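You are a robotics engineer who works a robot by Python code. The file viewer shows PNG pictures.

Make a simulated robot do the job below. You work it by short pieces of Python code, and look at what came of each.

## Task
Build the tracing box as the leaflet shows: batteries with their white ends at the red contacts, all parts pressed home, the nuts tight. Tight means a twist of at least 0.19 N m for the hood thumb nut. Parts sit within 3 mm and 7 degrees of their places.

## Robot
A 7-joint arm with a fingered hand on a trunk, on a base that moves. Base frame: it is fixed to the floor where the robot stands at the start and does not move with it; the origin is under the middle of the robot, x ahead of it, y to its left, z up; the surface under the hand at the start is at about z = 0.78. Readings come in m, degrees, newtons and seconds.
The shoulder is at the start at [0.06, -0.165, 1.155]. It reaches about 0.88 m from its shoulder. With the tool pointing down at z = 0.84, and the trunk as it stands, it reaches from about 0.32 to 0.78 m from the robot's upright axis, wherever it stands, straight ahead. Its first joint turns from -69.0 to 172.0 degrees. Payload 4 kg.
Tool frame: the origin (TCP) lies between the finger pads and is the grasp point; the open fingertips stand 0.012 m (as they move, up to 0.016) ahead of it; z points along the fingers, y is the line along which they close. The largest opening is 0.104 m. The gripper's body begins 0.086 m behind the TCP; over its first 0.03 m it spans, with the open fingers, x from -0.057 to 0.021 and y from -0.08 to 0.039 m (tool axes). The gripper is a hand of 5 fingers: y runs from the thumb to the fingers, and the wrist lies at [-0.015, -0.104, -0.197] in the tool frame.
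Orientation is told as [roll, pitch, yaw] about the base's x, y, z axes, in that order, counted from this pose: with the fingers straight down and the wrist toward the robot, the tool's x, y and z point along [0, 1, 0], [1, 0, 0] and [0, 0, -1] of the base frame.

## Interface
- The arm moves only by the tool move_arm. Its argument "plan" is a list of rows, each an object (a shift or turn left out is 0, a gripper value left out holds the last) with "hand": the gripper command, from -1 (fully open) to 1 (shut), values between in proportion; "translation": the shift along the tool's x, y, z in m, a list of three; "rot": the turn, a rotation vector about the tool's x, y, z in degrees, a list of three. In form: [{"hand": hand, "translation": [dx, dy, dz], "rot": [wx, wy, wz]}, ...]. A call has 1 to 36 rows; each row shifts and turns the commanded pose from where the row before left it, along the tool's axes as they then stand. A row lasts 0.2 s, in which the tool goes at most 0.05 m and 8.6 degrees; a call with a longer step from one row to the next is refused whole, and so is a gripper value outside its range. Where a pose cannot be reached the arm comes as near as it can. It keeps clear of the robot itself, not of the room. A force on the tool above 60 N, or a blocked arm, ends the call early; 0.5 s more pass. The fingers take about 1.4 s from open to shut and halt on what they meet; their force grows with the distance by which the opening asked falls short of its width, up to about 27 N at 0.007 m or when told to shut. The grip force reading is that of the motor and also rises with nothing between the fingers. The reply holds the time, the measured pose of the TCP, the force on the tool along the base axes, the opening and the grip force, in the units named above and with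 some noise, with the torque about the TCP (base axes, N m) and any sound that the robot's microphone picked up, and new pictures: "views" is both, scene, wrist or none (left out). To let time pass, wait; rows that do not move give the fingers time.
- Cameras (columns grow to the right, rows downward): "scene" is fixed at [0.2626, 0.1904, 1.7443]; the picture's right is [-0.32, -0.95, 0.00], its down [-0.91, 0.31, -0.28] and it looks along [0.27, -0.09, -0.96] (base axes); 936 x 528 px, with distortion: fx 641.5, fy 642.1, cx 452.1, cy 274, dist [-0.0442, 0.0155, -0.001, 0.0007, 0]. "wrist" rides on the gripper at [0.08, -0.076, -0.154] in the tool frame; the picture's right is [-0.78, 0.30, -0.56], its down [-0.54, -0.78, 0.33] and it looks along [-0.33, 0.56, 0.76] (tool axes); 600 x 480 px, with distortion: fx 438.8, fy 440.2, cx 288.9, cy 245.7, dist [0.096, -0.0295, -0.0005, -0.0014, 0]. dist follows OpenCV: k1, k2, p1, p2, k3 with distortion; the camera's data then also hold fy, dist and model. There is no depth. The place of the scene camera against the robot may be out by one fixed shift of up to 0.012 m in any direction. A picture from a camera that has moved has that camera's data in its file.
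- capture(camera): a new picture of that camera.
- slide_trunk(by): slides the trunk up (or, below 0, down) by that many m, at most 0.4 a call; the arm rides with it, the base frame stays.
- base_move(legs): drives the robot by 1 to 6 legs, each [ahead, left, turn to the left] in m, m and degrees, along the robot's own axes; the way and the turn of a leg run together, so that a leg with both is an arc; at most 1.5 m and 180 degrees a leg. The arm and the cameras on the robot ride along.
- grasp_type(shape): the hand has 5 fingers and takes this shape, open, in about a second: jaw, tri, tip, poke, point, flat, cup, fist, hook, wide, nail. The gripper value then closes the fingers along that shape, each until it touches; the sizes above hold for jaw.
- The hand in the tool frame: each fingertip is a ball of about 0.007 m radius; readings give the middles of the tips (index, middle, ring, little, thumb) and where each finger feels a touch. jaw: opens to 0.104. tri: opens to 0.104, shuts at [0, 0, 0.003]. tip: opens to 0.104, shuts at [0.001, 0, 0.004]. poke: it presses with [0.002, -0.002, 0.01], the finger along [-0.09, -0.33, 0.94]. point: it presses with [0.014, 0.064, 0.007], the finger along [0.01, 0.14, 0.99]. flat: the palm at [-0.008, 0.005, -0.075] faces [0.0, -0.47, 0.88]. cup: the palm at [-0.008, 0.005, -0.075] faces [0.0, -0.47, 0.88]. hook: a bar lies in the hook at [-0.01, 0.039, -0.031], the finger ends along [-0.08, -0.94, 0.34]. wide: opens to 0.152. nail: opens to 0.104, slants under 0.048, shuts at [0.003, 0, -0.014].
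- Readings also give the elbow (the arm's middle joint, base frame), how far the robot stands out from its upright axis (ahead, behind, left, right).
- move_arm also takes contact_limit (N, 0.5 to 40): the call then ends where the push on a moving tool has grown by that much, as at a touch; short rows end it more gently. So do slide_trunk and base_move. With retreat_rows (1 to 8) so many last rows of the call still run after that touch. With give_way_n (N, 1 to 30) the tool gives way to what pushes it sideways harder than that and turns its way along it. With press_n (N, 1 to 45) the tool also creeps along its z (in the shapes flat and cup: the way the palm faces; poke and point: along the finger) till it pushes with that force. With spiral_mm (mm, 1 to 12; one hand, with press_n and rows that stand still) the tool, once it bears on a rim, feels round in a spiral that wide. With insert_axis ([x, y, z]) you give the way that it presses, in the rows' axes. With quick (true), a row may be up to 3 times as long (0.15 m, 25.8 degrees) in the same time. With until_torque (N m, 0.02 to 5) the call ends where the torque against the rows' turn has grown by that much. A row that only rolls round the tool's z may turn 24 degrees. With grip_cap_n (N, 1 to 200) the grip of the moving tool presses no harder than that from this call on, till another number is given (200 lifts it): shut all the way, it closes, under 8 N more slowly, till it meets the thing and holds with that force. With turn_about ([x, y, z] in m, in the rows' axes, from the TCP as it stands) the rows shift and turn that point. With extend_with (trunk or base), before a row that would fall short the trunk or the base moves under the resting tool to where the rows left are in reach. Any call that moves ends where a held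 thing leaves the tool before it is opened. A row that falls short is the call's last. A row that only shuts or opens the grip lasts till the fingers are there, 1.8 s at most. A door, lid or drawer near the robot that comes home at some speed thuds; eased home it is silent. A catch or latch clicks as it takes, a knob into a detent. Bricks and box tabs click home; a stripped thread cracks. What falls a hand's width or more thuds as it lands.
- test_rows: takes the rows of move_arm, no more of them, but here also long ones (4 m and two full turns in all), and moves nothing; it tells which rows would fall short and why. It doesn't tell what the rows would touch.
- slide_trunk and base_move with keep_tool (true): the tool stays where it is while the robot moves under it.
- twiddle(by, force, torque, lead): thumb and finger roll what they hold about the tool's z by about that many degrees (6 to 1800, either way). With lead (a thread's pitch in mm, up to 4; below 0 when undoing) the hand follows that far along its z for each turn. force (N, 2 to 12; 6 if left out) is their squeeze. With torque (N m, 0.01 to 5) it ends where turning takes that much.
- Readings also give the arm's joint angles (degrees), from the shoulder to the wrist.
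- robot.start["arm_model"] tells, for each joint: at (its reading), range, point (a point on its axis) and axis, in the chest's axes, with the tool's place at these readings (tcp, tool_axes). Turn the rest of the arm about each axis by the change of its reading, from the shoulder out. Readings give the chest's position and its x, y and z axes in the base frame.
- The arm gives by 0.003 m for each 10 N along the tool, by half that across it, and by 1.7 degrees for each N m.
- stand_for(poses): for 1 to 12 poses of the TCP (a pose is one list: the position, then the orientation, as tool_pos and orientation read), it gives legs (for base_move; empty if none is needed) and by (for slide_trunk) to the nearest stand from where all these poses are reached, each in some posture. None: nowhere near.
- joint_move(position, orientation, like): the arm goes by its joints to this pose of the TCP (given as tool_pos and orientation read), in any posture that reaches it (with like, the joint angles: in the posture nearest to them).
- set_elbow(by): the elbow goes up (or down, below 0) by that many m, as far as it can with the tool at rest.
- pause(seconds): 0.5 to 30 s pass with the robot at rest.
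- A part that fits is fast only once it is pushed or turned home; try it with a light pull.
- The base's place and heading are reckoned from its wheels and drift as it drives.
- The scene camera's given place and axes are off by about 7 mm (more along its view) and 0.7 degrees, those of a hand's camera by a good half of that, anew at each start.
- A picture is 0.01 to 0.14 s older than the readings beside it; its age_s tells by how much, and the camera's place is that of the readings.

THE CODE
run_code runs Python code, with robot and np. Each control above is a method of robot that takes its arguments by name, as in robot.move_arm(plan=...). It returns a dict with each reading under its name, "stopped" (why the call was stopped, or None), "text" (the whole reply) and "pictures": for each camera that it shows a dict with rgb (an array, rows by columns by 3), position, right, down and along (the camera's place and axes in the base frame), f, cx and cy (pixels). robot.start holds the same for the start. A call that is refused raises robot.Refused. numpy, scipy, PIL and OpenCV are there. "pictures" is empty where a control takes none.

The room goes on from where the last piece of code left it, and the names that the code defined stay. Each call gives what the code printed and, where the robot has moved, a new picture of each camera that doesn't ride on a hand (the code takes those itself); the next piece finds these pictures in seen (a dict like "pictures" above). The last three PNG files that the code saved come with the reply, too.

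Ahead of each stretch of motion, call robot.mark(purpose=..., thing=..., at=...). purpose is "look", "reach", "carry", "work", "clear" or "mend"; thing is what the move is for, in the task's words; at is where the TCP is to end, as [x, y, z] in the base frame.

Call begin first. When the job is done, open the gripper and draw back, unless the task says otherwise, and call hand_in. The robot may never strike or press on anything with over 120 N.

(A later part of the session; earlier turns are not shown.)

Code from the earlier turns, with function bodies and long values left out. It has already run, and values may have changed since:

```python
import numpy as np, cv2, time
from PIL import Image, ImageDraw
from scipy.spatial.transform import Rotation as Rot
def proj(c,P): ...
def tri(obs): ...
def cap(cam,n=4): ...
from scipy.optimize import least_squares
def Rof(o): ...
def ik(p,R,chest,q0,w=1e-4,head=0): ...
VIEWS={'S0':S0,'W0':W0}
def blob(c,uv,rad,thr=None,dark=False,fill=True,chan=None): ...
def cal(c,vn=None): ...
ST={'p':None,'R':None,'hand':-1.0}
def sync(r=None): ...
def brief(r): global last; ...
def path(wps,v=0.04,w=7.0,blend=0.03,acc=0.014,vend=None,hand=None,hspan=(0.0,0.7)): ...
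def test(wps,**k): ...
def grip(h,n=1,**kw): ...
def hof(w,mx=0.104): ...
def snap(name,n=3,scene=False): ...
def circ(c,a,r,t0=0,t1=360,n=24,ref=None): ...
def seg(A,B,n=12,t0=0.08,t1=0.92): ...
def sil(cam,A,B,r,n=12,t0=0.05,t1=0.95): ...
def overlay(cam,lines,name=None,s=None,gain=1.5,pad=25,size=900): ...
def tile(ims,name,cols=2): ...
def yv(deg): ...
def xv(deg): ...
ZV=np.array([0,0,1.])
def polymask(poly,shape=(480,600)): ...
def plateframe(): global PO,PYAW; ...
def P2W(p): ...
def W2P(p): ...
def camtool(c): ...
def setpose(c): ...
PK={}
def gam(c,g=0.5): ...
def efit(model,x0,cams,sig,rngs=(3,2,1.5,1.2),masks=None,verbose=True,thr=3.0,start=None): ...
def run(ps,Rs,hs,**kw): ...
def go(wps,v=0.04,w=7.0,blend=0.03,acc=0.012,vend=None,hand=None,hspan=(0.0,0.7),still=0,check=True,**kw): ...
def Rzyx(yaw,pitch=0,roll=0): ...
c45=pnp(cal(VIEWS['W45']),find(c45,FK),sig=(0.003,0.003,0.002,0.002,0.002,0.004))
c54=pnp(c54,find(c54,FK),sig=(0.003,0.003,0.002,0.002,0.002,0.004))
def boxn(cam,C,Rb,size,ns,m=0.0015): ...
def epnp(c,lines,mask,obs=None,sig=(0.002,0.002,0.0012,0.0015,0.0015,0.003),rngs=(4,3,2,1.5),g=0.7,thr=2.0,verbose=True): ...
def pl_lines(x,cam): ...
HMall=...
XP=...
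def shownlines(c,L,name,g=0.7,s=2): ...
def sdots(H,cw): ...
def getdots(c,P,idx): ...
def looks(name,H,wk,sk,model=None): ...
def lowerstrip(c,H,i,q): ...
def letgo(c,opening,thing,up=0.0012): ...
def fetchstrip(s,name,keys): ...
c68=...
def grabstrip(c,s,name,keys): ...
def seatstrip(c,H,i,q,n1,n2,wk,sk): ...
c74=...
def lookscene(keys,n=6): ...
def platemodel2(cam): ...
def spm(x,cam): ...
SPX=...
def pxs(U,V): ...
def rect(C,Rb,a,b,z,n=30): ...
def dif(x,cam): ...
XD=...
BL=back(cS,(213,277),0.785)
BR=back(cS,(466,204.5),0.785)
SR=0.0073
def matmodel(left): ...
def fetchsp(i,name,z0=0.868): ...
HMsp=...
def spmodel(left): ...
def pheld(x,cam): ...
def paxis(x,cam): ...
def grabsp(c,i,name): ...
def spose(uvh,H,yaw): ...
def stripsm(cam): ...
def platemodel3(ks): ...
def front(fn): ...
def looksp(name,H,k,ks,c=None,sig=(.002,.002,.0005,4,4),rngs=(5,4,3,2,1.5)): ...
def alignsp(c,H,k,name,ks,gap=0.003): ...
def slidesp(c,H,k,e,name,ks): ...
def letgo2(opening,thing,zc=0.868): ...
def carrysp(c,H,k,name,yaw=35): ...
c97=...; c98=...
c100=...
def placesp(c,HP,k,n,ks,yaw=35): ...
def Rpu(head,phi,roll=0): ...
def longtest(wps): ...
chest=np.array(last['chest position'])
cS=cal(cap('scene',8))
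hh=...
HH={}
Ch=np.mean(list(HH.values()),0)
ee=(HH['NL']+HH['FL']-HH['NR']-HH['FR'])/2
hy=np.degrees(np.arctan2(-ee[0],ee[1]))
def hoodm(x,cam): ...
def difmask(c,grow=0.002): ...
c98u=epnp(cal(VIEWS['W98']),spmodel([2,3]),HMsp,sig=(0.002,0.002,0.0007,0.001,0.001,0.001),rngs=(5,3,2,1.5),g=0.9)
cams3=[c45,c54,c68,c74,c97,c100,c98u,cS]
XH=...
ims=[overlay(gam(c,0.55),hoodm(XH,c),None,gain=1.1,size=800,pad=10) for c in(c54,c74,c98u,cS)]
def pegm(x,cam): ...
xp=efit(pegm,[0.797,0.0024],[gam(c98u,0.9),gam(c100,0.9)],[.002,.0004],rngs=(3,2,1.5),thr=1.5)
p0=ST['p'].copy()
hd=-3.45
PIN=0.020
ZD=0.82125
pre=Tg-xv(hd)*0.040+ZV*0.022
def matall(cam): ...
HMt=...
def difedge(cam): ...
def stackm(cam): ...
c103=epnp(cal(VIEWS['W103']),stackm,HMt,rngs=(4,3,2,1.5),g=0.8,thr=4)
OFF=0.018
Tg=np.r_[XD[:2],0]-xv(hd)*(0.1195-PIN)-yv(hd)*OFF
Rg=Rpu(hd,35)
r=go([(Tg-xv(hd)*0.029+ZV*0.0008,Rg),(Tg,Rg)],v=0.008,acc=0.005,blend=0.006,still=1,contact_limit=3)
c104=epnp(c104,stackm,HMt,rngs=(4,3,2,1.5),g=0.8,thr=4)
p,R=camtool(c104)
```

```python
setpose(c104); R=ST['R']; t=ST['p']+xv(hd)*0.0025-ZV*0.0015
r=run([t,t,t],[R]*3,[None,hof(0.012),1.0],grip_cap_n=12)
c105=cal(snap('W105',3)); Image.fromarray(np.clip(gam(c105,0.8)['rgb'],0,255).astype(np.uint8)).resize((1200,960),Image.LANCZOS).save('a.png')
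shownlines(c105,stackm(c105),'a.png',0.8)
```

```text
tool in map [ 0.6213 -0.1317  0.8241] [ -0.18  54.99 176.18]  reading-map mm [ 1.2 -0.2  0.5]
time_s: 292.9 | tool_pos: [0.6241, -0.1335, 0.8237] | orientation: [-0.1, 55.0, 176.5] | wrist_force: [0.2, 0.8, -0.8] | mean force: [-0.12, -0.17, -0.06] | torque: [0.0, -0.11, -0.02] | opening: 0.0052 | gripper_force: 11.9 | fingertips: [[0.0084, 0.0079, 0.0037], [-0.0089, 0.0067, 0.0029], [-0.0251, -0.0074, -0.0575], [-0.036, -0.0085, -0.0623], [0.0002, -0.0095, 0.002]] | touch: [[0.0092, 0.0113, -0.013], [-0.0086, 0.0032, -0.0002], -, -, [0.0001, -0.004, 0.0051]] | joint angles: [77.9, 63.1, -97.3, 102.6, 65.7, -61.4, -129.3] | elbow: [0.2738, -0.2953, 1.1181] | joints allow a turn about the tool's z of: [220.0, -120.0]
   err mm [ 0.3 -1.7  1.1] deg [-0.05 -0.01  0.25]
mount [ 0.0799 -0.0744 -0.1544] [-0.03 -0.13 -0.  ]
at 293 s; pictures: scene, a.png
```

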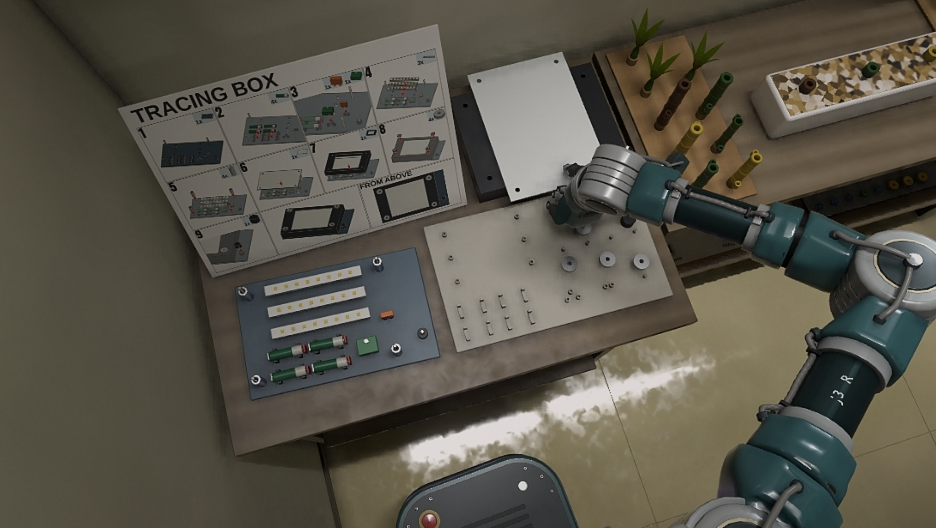

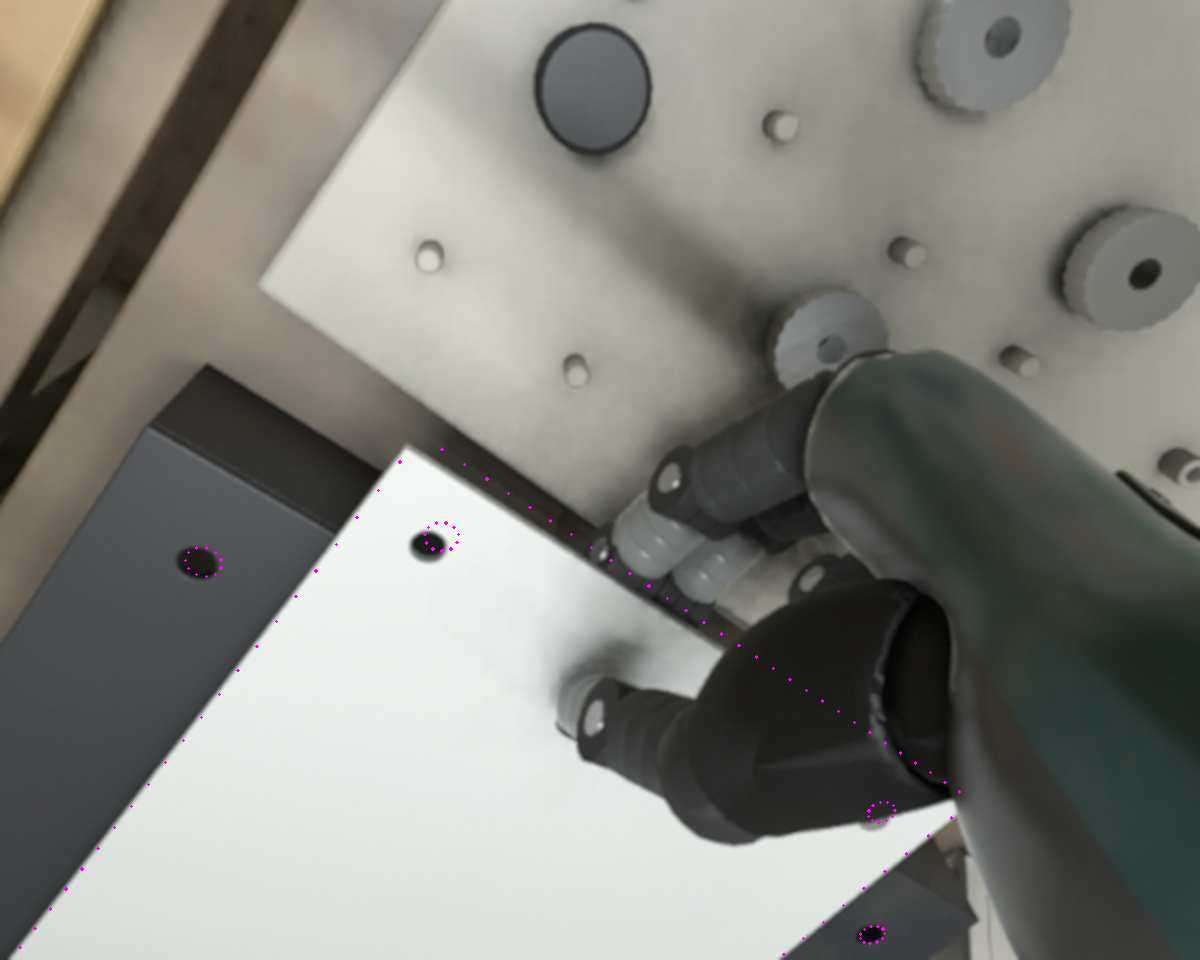

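```python
sync(); p0=ST['p'].copy()
robot.mark(purpose='carry',thing='diffuser plate',at=[float(v) for v in P2W([OFF,-0.099,0.036])])
r=go([(p0+ZV*0.028-xv(hd)*0.003,Rpu(hd,9))],v=0.01,w=5,acc=0.004)
if not r['bad']:
    r=grip(1.0,grip_cap_n=200)
c106=cal(snap('W106',3)); Image.fromarray(np.clip(gam(c106,0.8)['rgb'],0,255).astype(np.uint8)).resize((1200,960),Image.LANCZOS).save('a.png')
```

```text
time_s: 294.9 | tool_pos: [0.6213, -0.133, 0.8495] | orientation: [1.6, 81.0, 178.0] | wrist_force: [-0.4, 1.2, -0.6] | torque: [-0.03, 0.02, -0.03] | opening: 0.002 | gripper_force: 11.7 | fingertips: [[0.0083, 0.0061, 0.0028], [-0.0084, 0.0063, 0.0032], [-0.0247, -0.0048, -0.0642], [-0.0371, -0.0045, -0.0709], [-0.0008, -0.0072, 0.0018]] | touch: [[0.0084, 0.0009, 0.0031], [-0.0077, 0.0009, 0.0026], -, -, [-0.0001, -0.0014, 0.0024]] | joint angles: [68.1, 70.3, -95.9, 115.6, 24.4, -50.1, -102.7] | elbow: [0.2367, -0.3158, 1.1032] | joints allow a turn about the tool's z of: [320.0, -140.0]
   err mm [ 0.2  0.3 -2.2] deg [-0.25  0.01 -0.13]
time_s: 295.5 | tool_pos: [0.6213, -0.1329, 0.8494] | orientation: [1.4, 81.0, 178.0] | wrist_force: [0.0, -0.5, -0.9] | mean force: [0.13, 0.1, -0.91] | torque: [0.01, 0.03, 0.0] | opening: 0.0011 | gripper_force: 27.1 | fingertips: [[0.009, 0.0046, 0.0031], [-0.009, 0.0048, 0.0025], [-0.0247, -0.0048, -0.0642], [-0.0374, -0.0053, -0.0692], [-0.0008, -0.0072, 0.0018]] | touch: [[0.0091, 0.0016, 0.0025], [-0.0094, 0.0012, 0.0032], -, -, [0.0001, -0.0015, 0.0031]] | joint angles: [68.1, 70.3, -95.9, 115.6, 24.4, -50.1, -102.8] | elbow: [0.2367, -0.3158, 1.1032] | joints allow a turn about the tool's z of: [320.0, -140.0]
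   err mm [ 0.2  0.4 -2.3] deg [-0.22  0.01  0.07]
mount [ 0.0789 -0.0771 -0.1537] [-0.01 -0.05  0.02]
at 296 s; pictures: scene, a.png
```

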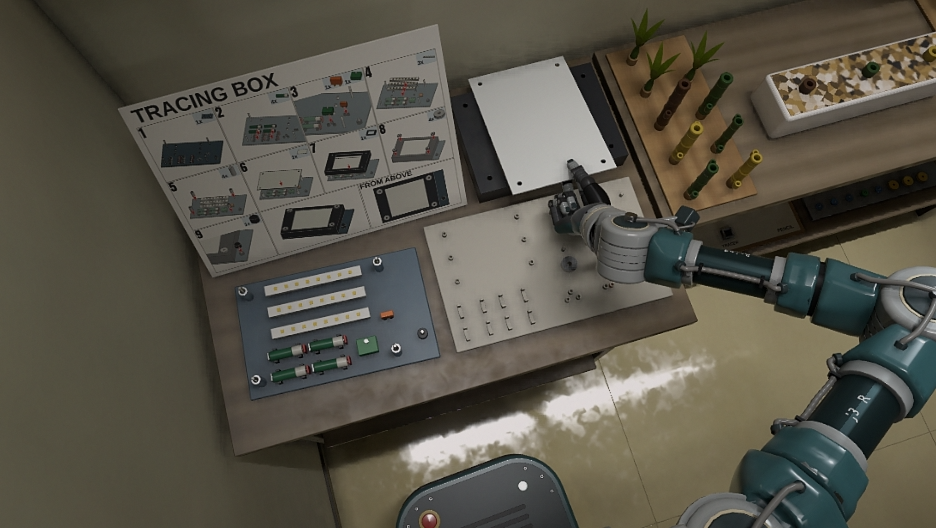

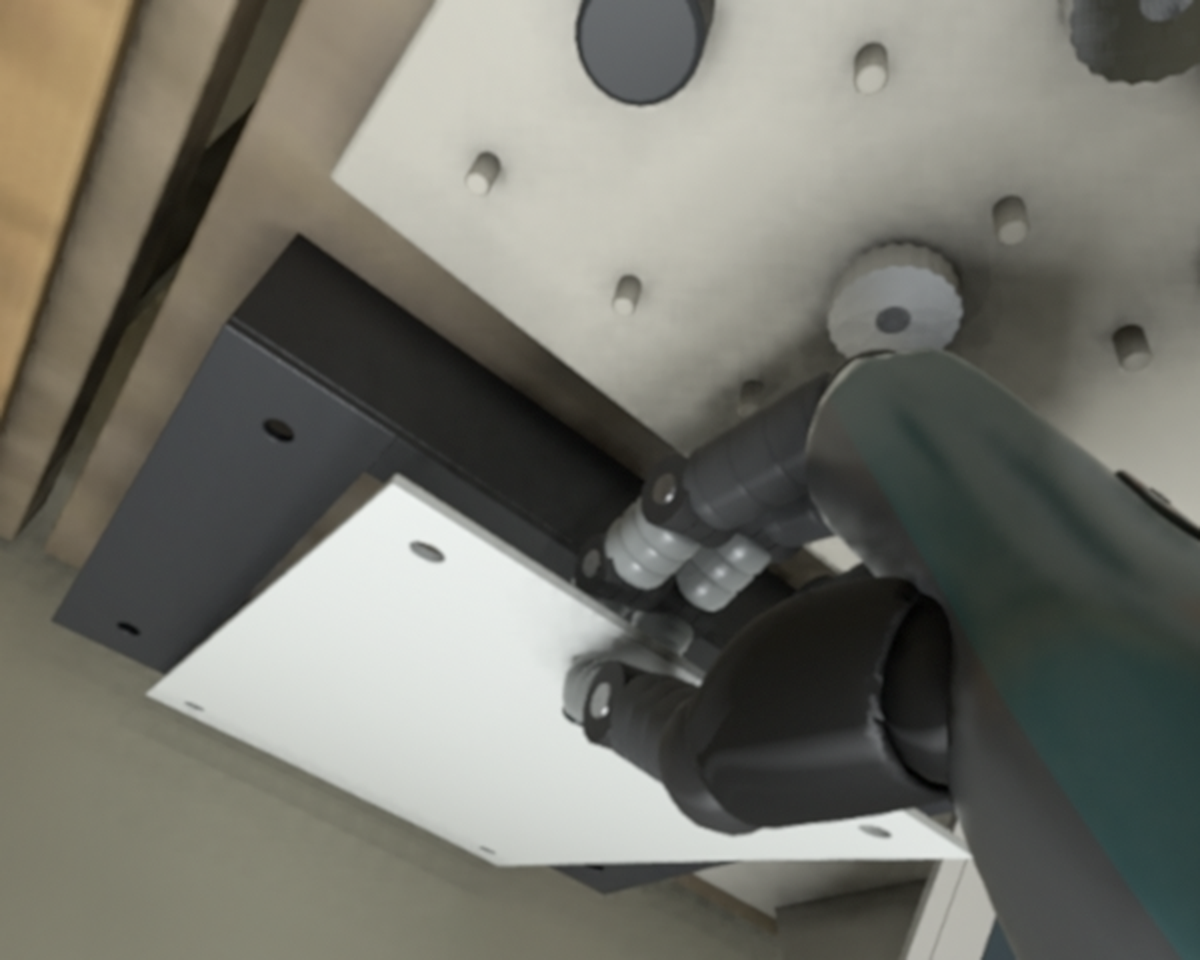

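```python
DH=np.array([[-0.103,0.068,0],[-0.103,-0.068,0],[0.103,0.068,0],[0.103,-0.068,0]])  # nearL nearR farL farR
DS=(0.2385,0.168)
def dpose(X): return np.array(X[:3]),Rzyx(X[3],X[4],X[5])
def dholes(X): C,Rb=dpose(X); return C+DH@Rb.T
def dcorners(X): C,Rb=dpose(X); return C+(np.sign(DH)*[DS[0]/2,DS[1]/2,0])@Rb.T
def dmodel(X,cam):
    C,Rb=dpose(X); L=rect(C,Rb,DS[0],DS[1],0,n=24)
    for h in DH: L.append(circ(C+Rb@h,Rb[:,2],0.0034,n=12))
    return L
def gethole(c,P,rad=None):
    uv=proj(c,P); rad=rad or max(4.0,0.0065*c['f']/np.linalg.norm(P-c['position']))
    if not(4<uv[0]<c['rgb'].shape[1]-4 and 4<uv[1]<c['rgb'].shape[0]-4): return None
    n=blob(c,uv,rad*1.3,dark=True); n=blob(c,n,rad,dark=True) if n is not None else None
    return None if n is None or np.hypot(*(np.array(n)-uv))>rad*1.3 else np.array(n)
def fitdpts(obs,X0,sig=(.004,.004,.004,2,4,2)):
    sig=np.array(sig); X0=np.array(X0,float)
    def res(z):
        X=X0+z*sig; Hs=dholes(X)-dpose(X)[1][:,2]*0.0004; Cs=dcorners(X)
        return np.ravel([(proj(c,(Hs[i] if kind=='h' else Cs[i]))-uv)/s for c,kind,i,uv,s in obs])
    s=least_squares(lambda z:np.r_[res(z),z],np.zeros(6),loss='soft_l1'); X=X0+s.x*sig
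    print('diffuser',X.round(4),'res',(res(s.x).reshape(-1,2)*np.array([o[4] for o in obs])[:,None]).round(1).tolist()); return X
def inhand(X,c):
    p,R=camtool(c); C,Rb=dpose(X); l=Rb.T@(p-C); Rr=Rb.T@R
    print('TCP in plate frame mm',(l*1000).round(1),'from edge',round((l[0]+DS[0]/2)*1000,1),'tool z in plate: yaw %.2f, down %.2f; roll %.2f'%(np.degrees(np.arctan2(Rr[1,2],Rr[0,2])),-np.degrees(np.arcsin(Rr[2,2])),np.degrees(np.arcsin(Rr[2,0]))))
    return R.T@(C-p),R.T@Rb
def fromhand(G,c):
    p,R=camtool(c); e=Rot.from_matrix(R@G[1]).as_euler('xyz',degrees=True); return np.r_[p+R@G[0],e[2],e[1],e[0]]
s106=cal(cap('scene',6))
obs=[(s106,'h',0,(519.5,183.5),.5),(s106,'h',1,(602.5,161),.5),(s106,'h',2,(481,84.5),.5),(s106,'h',3,(557,66),.5),(c106,'h',1,pxs(427,552),.5),(c106,'h',3,pxs(194,707),.5),(c106,'h',2,pxs(487,851),.5),(c106,'h',0,pxs(875,831),.5)]
X=fitdpts(obs,[0.72,-0.12,0.836,-3.45,8,0])
def refit(X,cw,cs,wi=range(4),si=range(4),sig=(.003,.003,.003,1.5,3,1.5)):
    Hs=dholes(X); obs=[]
    for c,idx,s in((cs,si,0.15),(cw,wi,0.3)):
        for i in idx:
            uv=gethole(c,Hs[i])
            if uv is not None: obs.append((c,'h',i,uv,s))
    return fitdpts(obs,X,sig)
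X=refit(X,c106,s106); G=inhand(X,c106)
tile([overlay(s106,dmodel(X,s106),None,gain=1.1,size=700,pad=10),overlay(c106,dmodel(X,c106),None,gain=1.0,size=1000,pad=10)],'a.png')
```

```text
diffuser [ 0.7213 -0.1203  0.8381 -3.5     9.0895 -0.0115] res [[-0.5, -0.8], [0.3, -0.5], [-1.4, -0.9], [-0.0, -1.6], [-0.1, -0.3], [-0.3, -0.1], [0.3, -0.3], [0.9, 0.1]]
diffuser [ 0.7213 -0.1201  0.8409 -3.3337  7.613   0.0303] res [[-0.0, -0.0], [0.1, -0.3], [-0.1, -1.8], [0.3, -2.2], [1.2, -0.0], [0.0, -0.1], [2.1, -0.1], [0.0, -0.6]]
TCP in plate frame mm [-98.6 -17.5  -3.3] from edge 20.6 tool z in plate: yaw -0.13, down 1.36; roll 0.24
at 296 s; pictures: a.png
```

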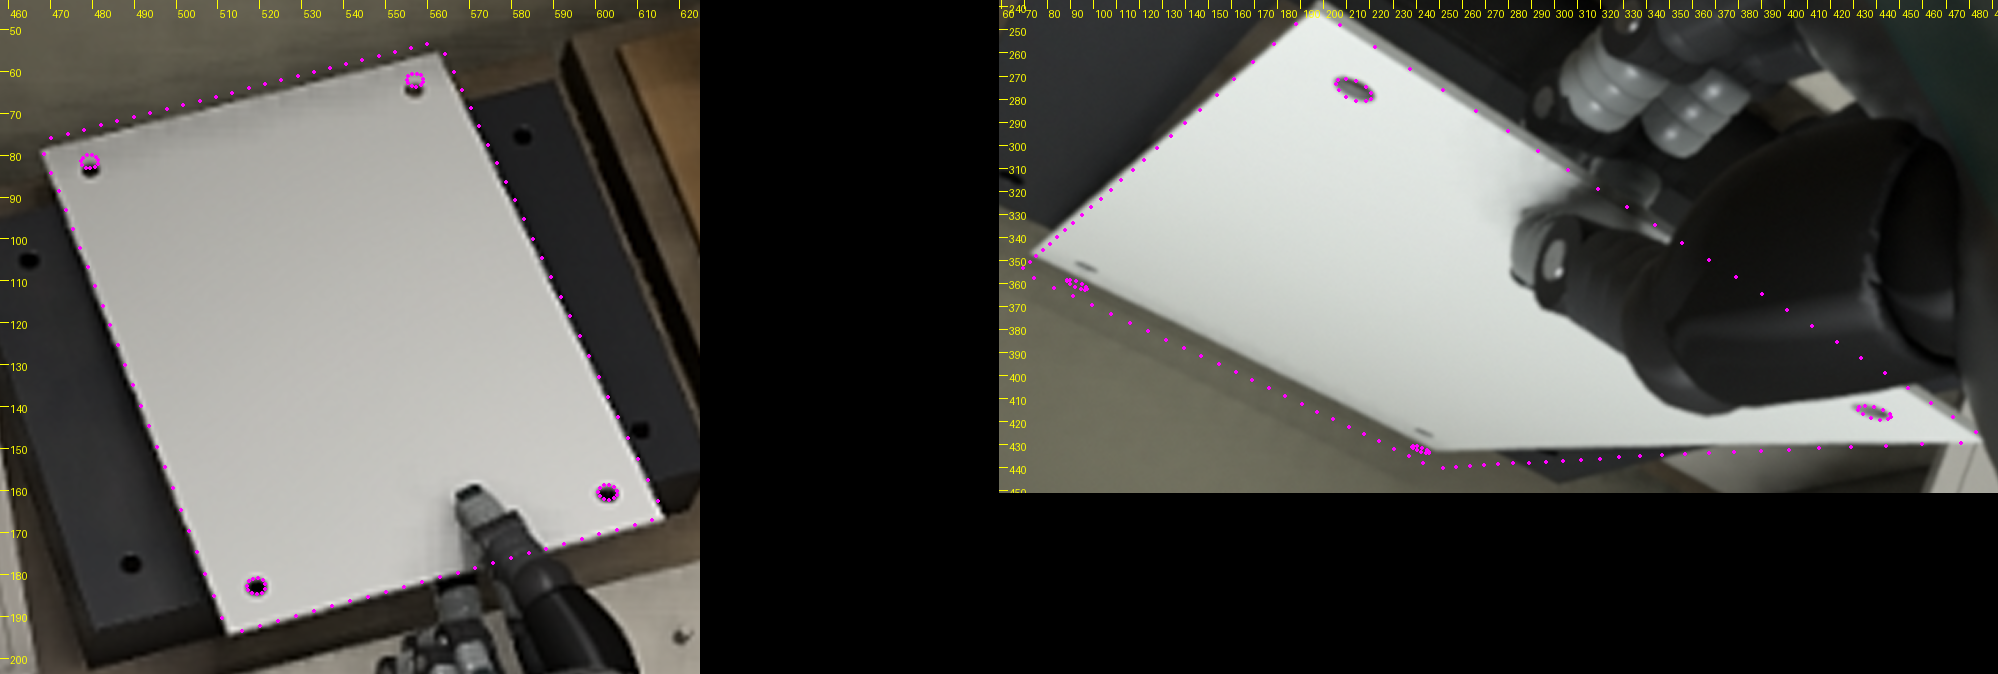

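```python
HMd=polymask([(278,335),(290,322),(283,280),(325,225),(420,170),(480,170),(600,230),(600,480),(500,480),(470,412),(370,422),(278,365)])
def fitd(X0,cw,cs,smask=None,sig=(.003,.003,.003,1,2,1),rngs=(5,3,2,1.5)):
    return efit(dmodel,X0,[cw,cs],sig,masks=[HMd,smask],rngs=rngs,thr=4)
X=fitd([0.7213,-0.1203,0.8381,-3.5,9.09,0],c106,s106); G=inhand(X,c106)
p0=ST['p'].copy()
r=go([(p0+ZV*0.048-xv(hd)*0.018,Rpu(hd,-12))],v=0.010,w=4,acc=0.004,still=2)
c107=cal(snap('W107',3)); s107=cal(cap('scene',4)); Image.fromarray(np.clip(gam(c107,0.8)['rgb'],0,255).astype(np.uint8)).resize((1200,960),Image.LANCZOS).save('a.png')
```

```text
efit n [113, 142] med px 0.21 [ 0.7211 -0.1204  0.8377 -3.4823  9.1572  0.0393]
TCP in plate frame mm [-98.8 -17.4  -2.8] from edge 20.4 tool z in plate: yaw 0.01, down -0.19; roll 0.27
time_s: 297.4 | tool_pos: [0.6037, -0.1311, 0.8973] | orientation: [179.8, 78.0, -3.8] | wrist_force: [0.1, 0.2, -1.2] | mean force: [0.34, -0.27, -0.86] | torque: [0.02, 0.12, -0.03] | opening: 0.0003 | gripper_force: 26.7 | fingertips: [[0.0074, 0.0049, 0.0034], [-0.0079, 0.006, 0.0032], [-0.0248, -0.005, -0.0649], [-0.0371, -0.0049, -0.0713], [-0.0008, -0.0072, 0.0018]] | touch: [[0.0074, 0.0019, 0.0042], [-0.0075, 0.0012, 0.0053], -, -, [-0.0001, -0.0034, 0.0005]] | joint angles: [57.4, 74.3, -92.7, 122.4, -13.0, -52.4, -79.3] | elbow: [0.206, -0.3268, 1.0941] | joints allow a turn about the tool's z of: [30.0, -130.0]
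   err mm [ 0.6  1.1 -2.4] deg [-0.04  0.   -0.15]
mount [ 0.0804 -0.0759 -0.1545] [ 0.    0.2  -0.01]
at 297 s; pictures: scene, a.png
```

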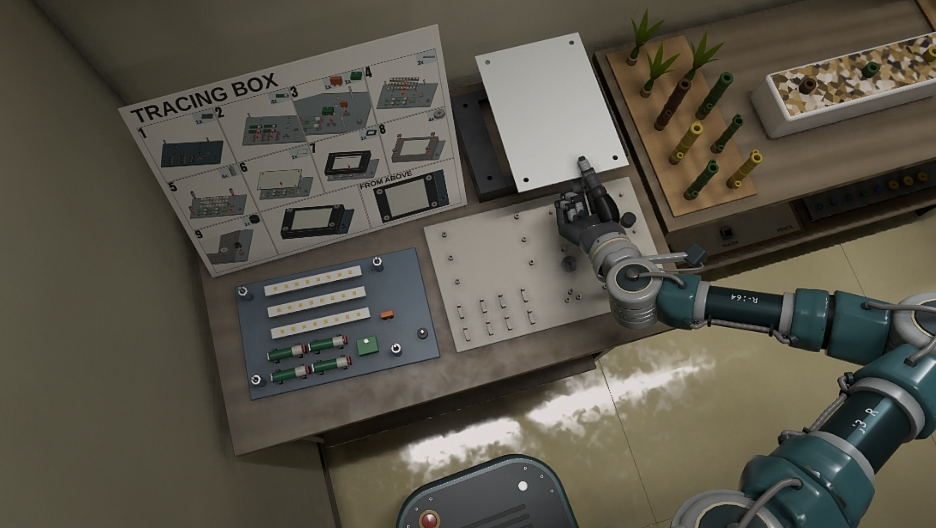

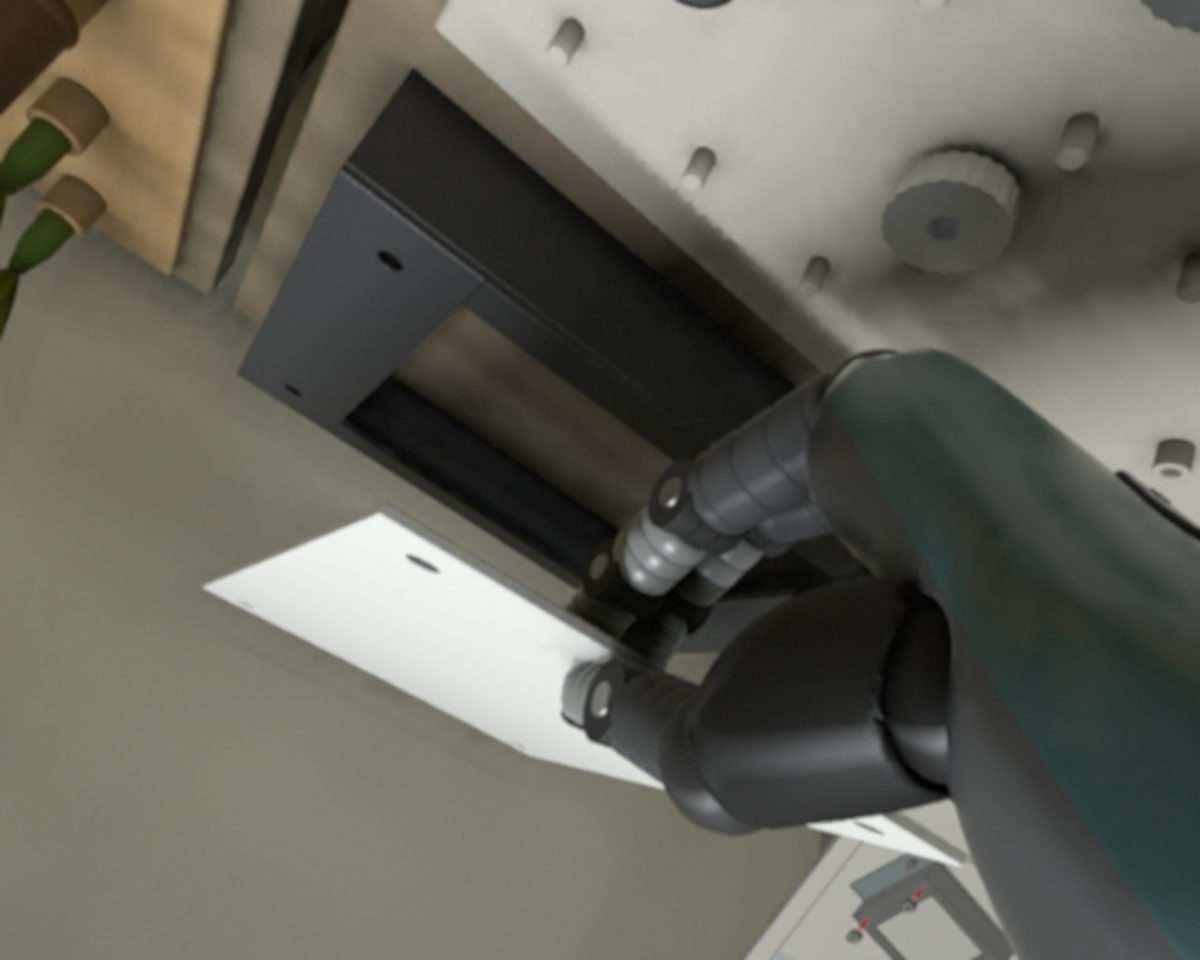

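```python
obs=[(s107,'h',0,(527.5,181),.7),(s107,'h',1,(615.5,156.5),.7),(s107,'h',2,(488,63),.7),(s107,'h',3,(571,42.5),.7),(c107,'h',1,pxs(422,563),.5),(c107,'c',3,pxs(203,587),.5),(c107,'c',2,pxs(529,755),.7),(c107,'h',0,pxs(870,828),.5)]
X=fitdpts(obs,[0.70,-0.12,0.895,-3.45,2,0],sig=(.005,.005,.01,2,5,2)); X=fitd(X,c107,s107); G=inhand(X,c107)
tile([overlay(s107,dmodel(X,s107),None,gain=1.1,size=700,pad=10),overlay(c107,dmodel(X,c107),None,gain=1.0,size=1000,pad=10)],'a.png')
TL=np.array([0.813,0.442,1.045]);TR=np.array([0.790,0.025,1.05]); nl=np.cross(BL-BR,(TL+TR)/2-(BL+BR)/2); nl/=np.linalg.norm(nl); nl*=-np.sign(nl[0]); print(nl)
def leafdist(P):
    P=np.atleast_2d(P); d=(P-BR)@nl; dy=np.maximum(0,0.022-P[:,1]); return np.where(dy>0,np.hypot(np.maximum(d,0),dy),d)
def sweep(ps,Rs,G,half=(DS[0]/2,DS[1]/2,0)):
    out=[]
    for p,R in zip(ps,Rs):
        C=p+R@G[0];Rb=R@G[1]; P=np.concatenate(rect(C,Rb,2*half[0],2*half[1],-half[2],n=15)+[C+(np.sign(DH)*[half[0],half[1],0]-[0,0,half[2]])@Rb.T])
        out.append((leafdist(P).min(),P[:,2].min(),P[:,1].max(),P[:,0].max(),P[:,1].min()))
    return np.array(out)
```

```text
diffuser [ 0.7033 -0.1214  0.8992 -4.6164  0.7425 -1.0868] res [[-1.7, -0.8], [-0.6, 1.2], [-1.1, 0.5], [-0.3, 1.0], [-0.2, -0.1], [-0.8, -0.1], [0.8, 0.2], [-0.0, 0.0]]
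efit n [93, 139] med px 0.18 [ 0.7046 -0.1217  0.899  -4.8871  0.4546 -1.1334]
TCP in plate frame mm [-100.2  -17.6   -3.1] from edge 19.0 tool z in plate: yaw 1.21, down -12.37; roll -1.11
[-0.86983396  0.03740962  0.49192418]
at 297 s; pictures: a.png
```

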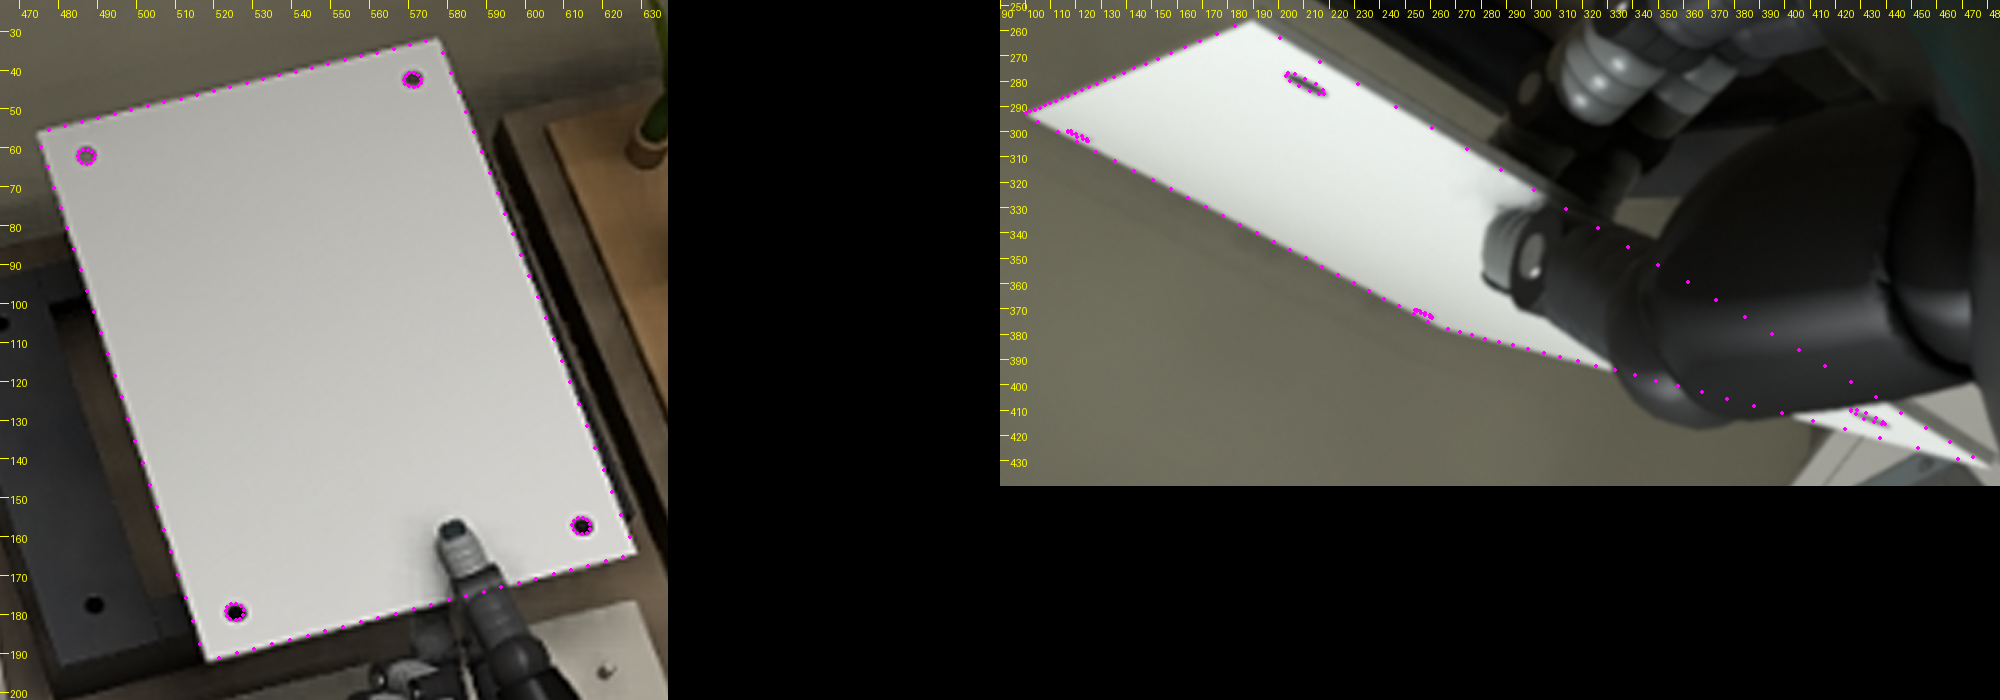

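```python
RP=Rzyx(PYAW)
STC=np.mean([PK[k][:2] for k in('tFL','tFR','tNL','tNR')],0); print({k:(PK[k]*1000).round(1) for k in('tFL','tFR','tNL','tNR')})
def dtarget(hfar,sig,G,du=0,dv=0,dyaw=0):
    """far holes' midpoint (underside) at height hfar over the base plate, plate sloping by sig"""
    Rb=Rzyx(PYAW+90+dyaw,sig,0); F=P2W([STC[0]+du,STC[1]+0.103+dv,hfar]); C=F-Rb@[0.103,0,-0.003]
    Rn=Rb@G[1].T; return C-Rn@G[0],Rn
setpose(c107)
t1,R1=dtarget(0.0495+0.018,7,G); print(t1,np.degrees(np.arcsin(-R1[2,2])))
wps=[([0.515,-0.115,0.915],Rpu(6,-12)),([0.478,-0.03,0.918],Rpu(40,-12)),([0.505,0.11,0.918],Rpu(74,-11)),(t1+[0,-0.012,0.018],dtarget(0.08,3,G)[1]),(t1,R1)]
ps,Rs,hs=path(wps,v=0.025,w=5,blend=0.04,acc=0.005)
sw=sweep(ps,Rs,G); print(len(ps),'rows; leaflet %.3f lowest %.3f ymax %.3f xmax %.3f ymin %.3f'%(sw[:,0].min(),sw[:,1].min(),sw[:,2].max(),sw[:,3].max(),sw[:,4].min())); print(sw[:,0].round(3))
test(wps,v=0.025,w=5,blend=0.04,acc=0.005)
```

```text
{'tFL': array([ 67.9, 103.3,  49.1]), 'tFR': array([  68.2, -103. ,   49.1]), 'tNL': array([-68. , 103. ,  49.1]), 'tNR': array([ -68.1, -103.3,   49.1])}
tool in map [ 0.6032 -0.1308  0.8971] [179.92  78.11  -3.52]  reading-map mm [ 0.5 -0.3  0.2]
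[0.53838131 0.20569799 0.88126756] -5.3764929881121635
26 rows; leaflet -0.004 lowest 0.858 ymax 0.434 xmax 0.824 ymin -0.212
[ 0.058  0.055  0.049  0.04   0.023 -0.004  0.009  0.016  0.02   0.019
  0.014  0.018  0.027  0.035  0.042  0.05   0.059  0.069  0.078  0.082
  0.082  0.081  0.082  0.074  0.067  0.064]
26 rows; every row is in reach
fingertips at the last pose, as now bent (base frame): [[0.546, 0.208, 0.876], [0.531, 0.21, 0.876], [0.508, 0.143, 0.879], [0.496, 0.138, 0.88], [0.539, 0.207, 0.888]]
at 297 s; pictures: scene
```

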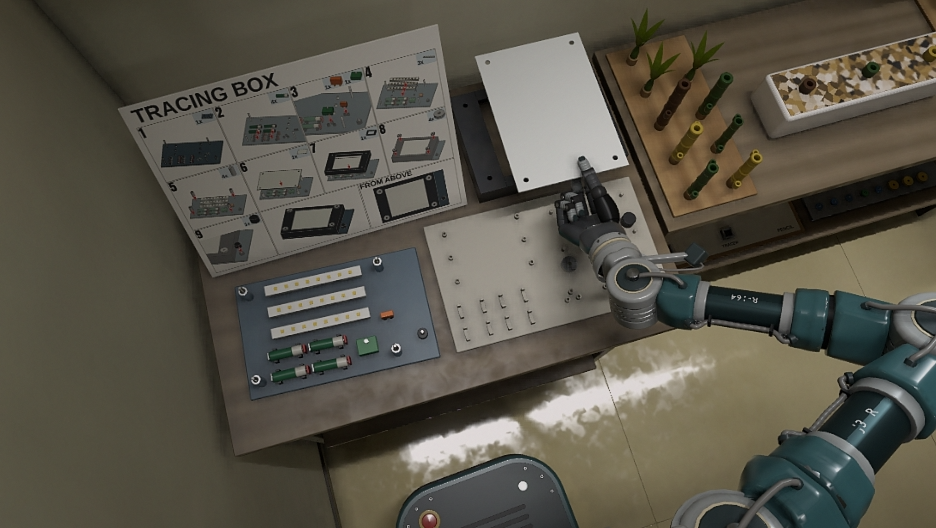

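```python
for W in ([([0.478,-0.145,0.935],Rpu(0,-12)),([0.452,-0.09,0.94],Rpu(32,-12)),([0.485,0.08,0.93],Rpu(72,-11))],
          [([0.485,-0.15,0.94],Rpu(-1,-12)),([0.455,-0.11,0.945],Rpu(28,-12)),([0.48,0.06,0.935],Rpu(68,-11))]):
    wps=W+[(t1+[0,-0.012,0.02],dtarget(0.08,3,G)[1]),(t1,R1)]
    ps,Rs,hs=path(wps,v=0.025,w=5,blend=0.03,acc=0.005)
    sw=sweep(ps,Rs,G); print(len(ps),'rows; leaflet %.3f lowest %.3f ymax %.3f xmax %.3f ymin %.3f'%(sw[:,0].min(),sw[:,1].min(),sw[:,2].max(),sw[:,3].max(),sw[:,4].min())); print(sw[:,0].round(3))
    test(wps,v=0.025,w=5,blend=0.03,acc=0.005)
    q=np.array(last['joint angles'],float); Q=[]
    for p,R in zip(ps,Rs): q,e,a=ik(p,R,chest,q); Q.append(q)
    Q=np.array(Q); print(Q.min(0).round(0),Q.max(0).round(0),np.abs(np.diff(Q,axis=0)).max(0).round(0))
```

```text
30 rows; leaflet 0.051 lowest 0.858 ymax 0.434 xmax 0.825 ymin -0.217
[0.06  0.062 0.064 0.066 0.069 0.07  0.067 0.053 0.051 0.06  0.067 0.07
 0.069 0.062 0.052 0.055 0.06  0.067 0.074 0.083 0.092 0.098 0.095 0.092
 0.088 0.084 0.083 0.074 0.067 0.064]
30 rows; every row is in reach
fingertips at the last pose, as now bent (base frame): [[0.547, 0.208, 0.876], [0.532, 0.21, 0.876], [0.509, 0.143, 0.879], [0.496, 0.138, 0.88], [0.54, 0.207, 0.888]]
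[ -66.   75.  -74.  111. -142.  -52.  -89.] [ 41. 147.  31. 142. -11. -12.  47.] [17.  7. 17.  4. 11.  7.  9.]
30 rows; leaflet 0.050 lowest 0.858 ymax 0.434 xmax 0.825 ymin -0.223
[0.061 0.063 0.066 0.069 0.074 0.077 0.073 0.058 0.053 0.062 0.07  0.074
 0.073 0.063 0.05  0.054 0.06  0.067 0.076 0.085 0.093 0.092 0.089 0.087
 0.085 0.083 0.083 0.074 0.067 0.064]
30 rows; every row is in reach
fingertips at the last pose, as now bent (base frame): [[0.546, 0.208, 0.876], [0.531, 0.21, 0.876], [0.509, 0.143, 0.879], [0.496, 0.138, 0.88], [0.539, 0.207, 0.888]]
[ -66.   75.  -76.  110. -142.  -51.  -88.] [ 43. 147.  31. 142. -11. -12.  47.] [15.  6. 15.  4. 12.  7.  9.]
at 297 s; pictures: scene
```

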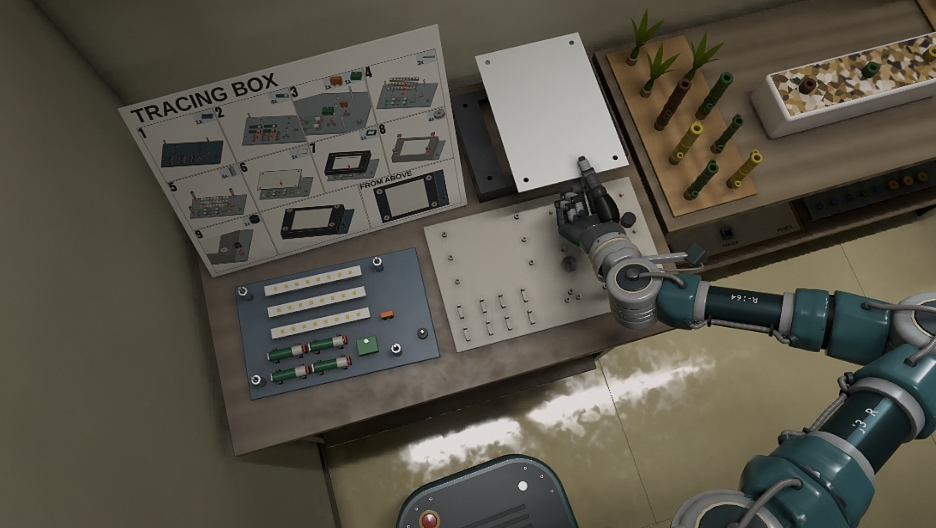

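```python
wps=[([0.488,-0.147,0.932],Rpu(-0.5,-12)),([0.463,-0.10,0.938],Rpu(30,-12)),([0.487,0.075,0.93],Rpu(71,-11)),(t1+[0,-0.012,0.02],dtarget(0.08,3,G)[1]),(t1,R1)]
ps,Rs,hs=path(wps,v=0.022,w=4.5,blend=0.03,acc=0.005); sw=sweep(ps,Rs,G); print(len(ps),sw[:,0].min())
assert len(ps)<=34 and sw[:,0].min()>0.033
r=go(wps,v=0.022,w=4.5,blend=0.03,acc=0.005,still=2)
c108=cal(snap('W108',4)); s108=cal(cap('scene',6)); Image.fromarray(np.clip(gam(c108,0.8)['rgb'],0,255).astype(np.uint8)).resize((1200,960),Image.LANCZOS).save('a.png')
```

```text
32 0.04201802785525711
time_s: 305.2 | tool_pos: [0.5401, 0.2041, 0.8821] | orientation: [-167.9, 84.9, 97.0] | wrist_force: [0.3, -1.2, -2.0] | mean force: [0.18, -0.42, -2.0] | torque: [-0.14, 0.01, -0.01] | opening: 0.0 | gripper_force: 27.4 | fingertips: [[0.0086, 0.0055, 0.0031], [-0.0096, 0.006, 0.0026], [-0.0248, -0.005, -0.0649], [-0.0371, -0.0049, -0.0713], [-0.0008, -0.0072, 0.0018]] | touch: [[0.0076, 0.001, 0.0041], [-0.0074, 0.0024, 0.0054], -, -, [0.0006, -0.003, 0.0007]] | joint angles: [95.5, 43.8, -127.3, 106.3, -9.0, 18.8, -98.2] | elbow: [0.3669, -0.2269, 1.148] | joints allow a turn about the tool's z of: [360.0, -220.0]
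   err mm [ 1.7 -1.6  0.8] deg [-0.41 -0.17 -0.02]
mount [ 0.0786 -0.0755 -0.1537] [-0.   -0.05  0.01]
at 305 s; pictures: scene, a.png
```

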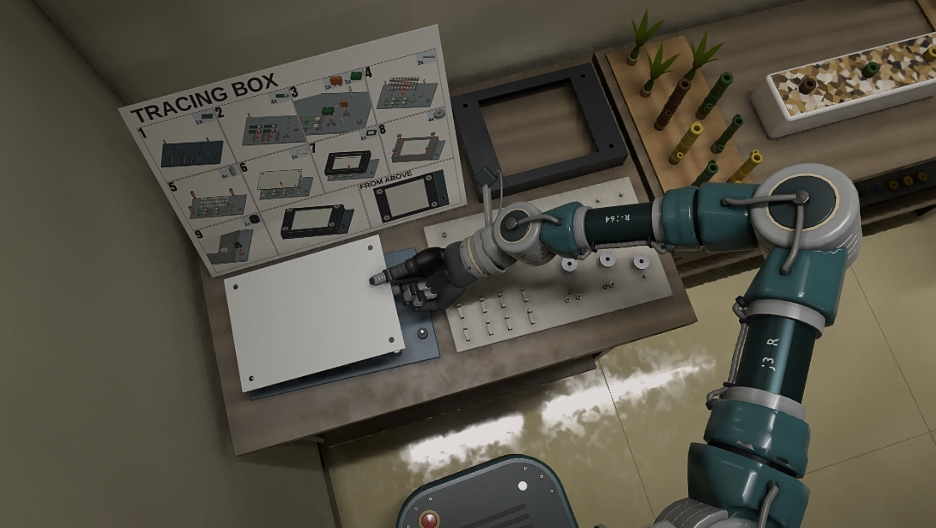

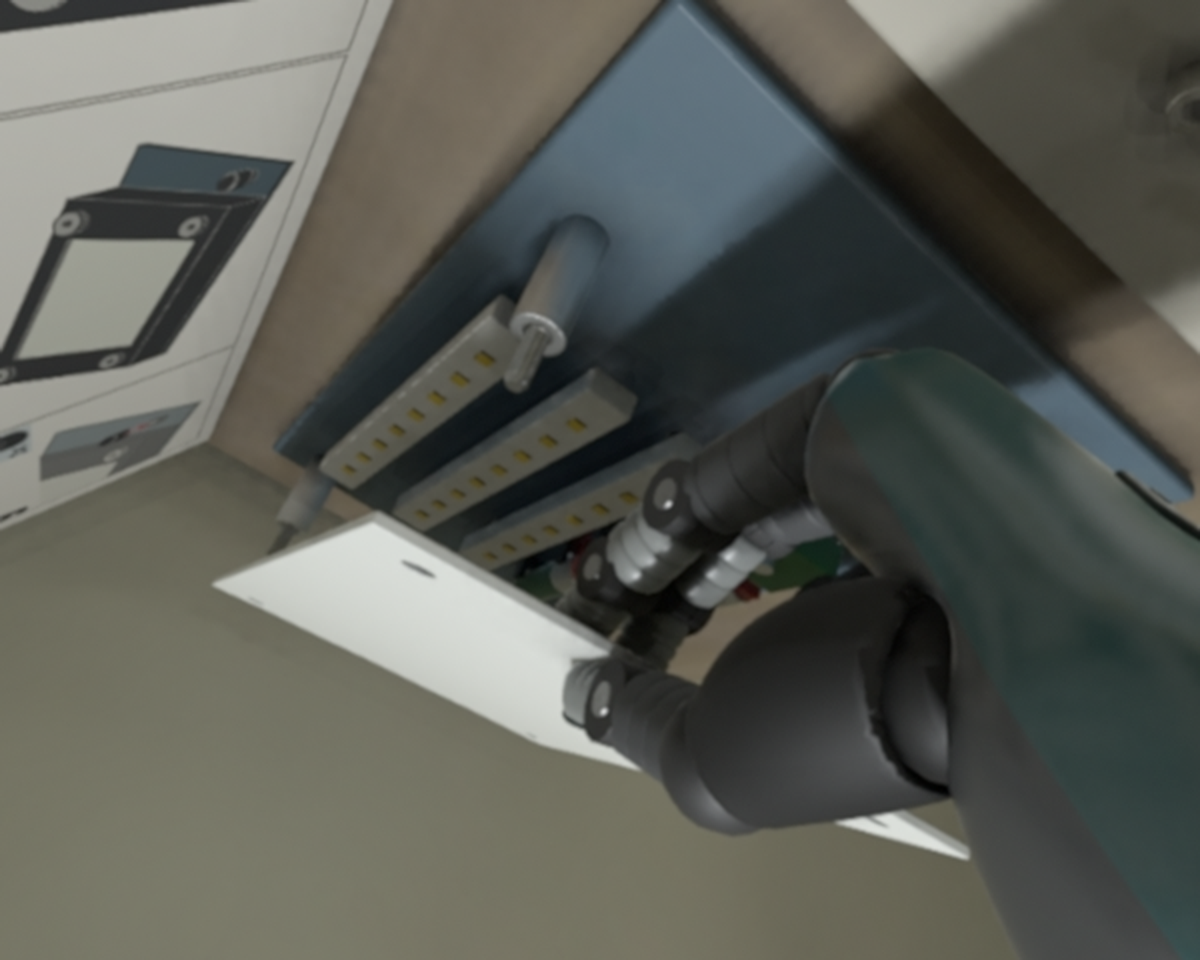

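```python
def spacersm(cam,ks=('tFL','tFR','tNL','tNR')):
    L=[]
    for k in ks:
        q=PK[k]; A=P2W([q[0],q[1],0.003]);B=P2W([q[0],q[1],0.031]); L+=sil(cam,A,B,SR,10)+sil(cam,P2W([q[0],q[1],0.036]),P2W([q[0],q[1],0.047]),0.00285,6)
    return L
def basem(cam): return front(lambda c:pl_lines(XP,c)+stripsm(c)+spacersm(c,('tFL','tFR')))(cam)
def dmask(X,c,grow=0.003):
    C,Rb=dpose(X); Q=np.concatenate(rect(C,Rb,DS[0]+2*grow,DS[1]+2*grow,0,n=12)+rect(C,Rb,DS[0]+2*grow,DS[1]+2*grow,-0.005,n=12)); uv=proj(c,Q).astype(np.float32)
    return polymask([tuple(q) for q in cv2.convexHull(uv)[:,0]],c['rgb'].shape[:2])
def handmask_scene(c,s):
    p,R=camtool(c); P=[p+R@[x,y,z] for x in(-0.06,0.03) for y,z in((-0.05,-0.12),(0.04,-0.12),(0.04,-0.03),(-0.035,-0.02))]+[p+R@[x,y,0.014] for x in(-0.014,0.014) for y in(-0.02,0.012)]
    return polymask([tuple(q) for q in cv2.convexHull(proj(s,np.array(P)).astype(np.float32))[:,0]],s['rgb'].shape[:2])
def holeerr(X):
    C,Rb=dpose(X); Hs=dholes(X)-Rb[:,2]*0.003; out=[]
    for h,k in zip(Hs,('tNR','tFR','tNL','tFL')):
        out.append(W2P(h)-np.r_[PK[k][:2],0.0493])
    out=np.array(out); print('hole underside - stud top (NR,FR,NL,FL) mm',(out*1000).round(1).tolist(),'yaw %.2f slope %.2f roll %.2f'%(X[3]-PYAW-90,X[4],X[5])); return out
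def lookd(name,G,c=None,s=None,X0=None):
    c=cal(snap(name,4)) if c is None else c; s=cal(cap('scene',6)) if s is None else s
    X=fromhand(G,c) if X0 is None else X0
    X=fitd(X,c,s,handmask_scene(c,s),rngs=(9,6,4,3))
    c=epnp(c,basem,HMd|dmask(X,c),rngs=(5,3,2,1.5),g=0.6,thr=1.5,sig=(0.002,0.002,0.0015,0.003,0.003,0.003))
    X=fitd(X,c,s,handmask_scene(c,s),rngs=(3,2,1.5,1.5)); G=inhand(X,c); e=holeerr(X)
    shownlines(c,basem(c)+dmodel(X,c),'a.png',0.6)
    overlay(gam(s,0.9),dmodel(X,s)+[np.array([P2W([*PK[k][:2],0.0493]) for k in('tNR','tFR','tNL','tFL')])],'b.png',gain=1.2,size=1300,pad=8)
    return c,s,X,G,e
for k in('tFL','tFR','tNL','tNR'):
    P=P2W([*PK[k][:2],0.0493]); uv=proj(s107,P); print(k,uv.round(1))
tile([overlay(gam(s107,0.8),[circ(P2W([*PK[k][:2],0.0493]),ZV,0.0029,n=12),circ(P2W([*PK[k][:2],0.0332]),ZV,0.0073,n=20)],None,gain=1.1,size=450,pad=5) for k in('tFL','tFR','tNL','tNR')],'c.png',4)
c108,s108,X,G,e=lookd('W108',G,cal(VIEWS['W108']),s108)
```

```text
tFL [239.2 287.9]
tFR [375.6 257.4]
tNL [252.3 377.6]
tNR [394.3 345.3]
efit n [101, 128] med px 0.21 [ 0.5306  0.3065  0.8694 84.4045  8.5316 -1.3127]
epnp n 394 med 0.39 mm [ 0.4  2.9 -0.7] deg [ 0.24  0.5  -0.09] {}
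efit n [79, 117] med px 0.22 [ 0.5309  0.3064  0.8699 84.582   8.4705 -0.8435]
TCP in plate frame mm [-98.  -17.4  -3.4] from edge 21.3 tool z in plate: yaw -0.11, down -13.67; roll -2.38
hole underside - stud top (NR,FR,NL,FL) mm [[0.9, 0.3, 42.8], [0.6, 2.5, 44.7], [-2.5, -2.3, 12.4], [-2.4, -0.1, 14.4]] yaw 0.91 slope 8.47 roll -0.84
at 305 s; pictures: c.png, a.png, b.png
```

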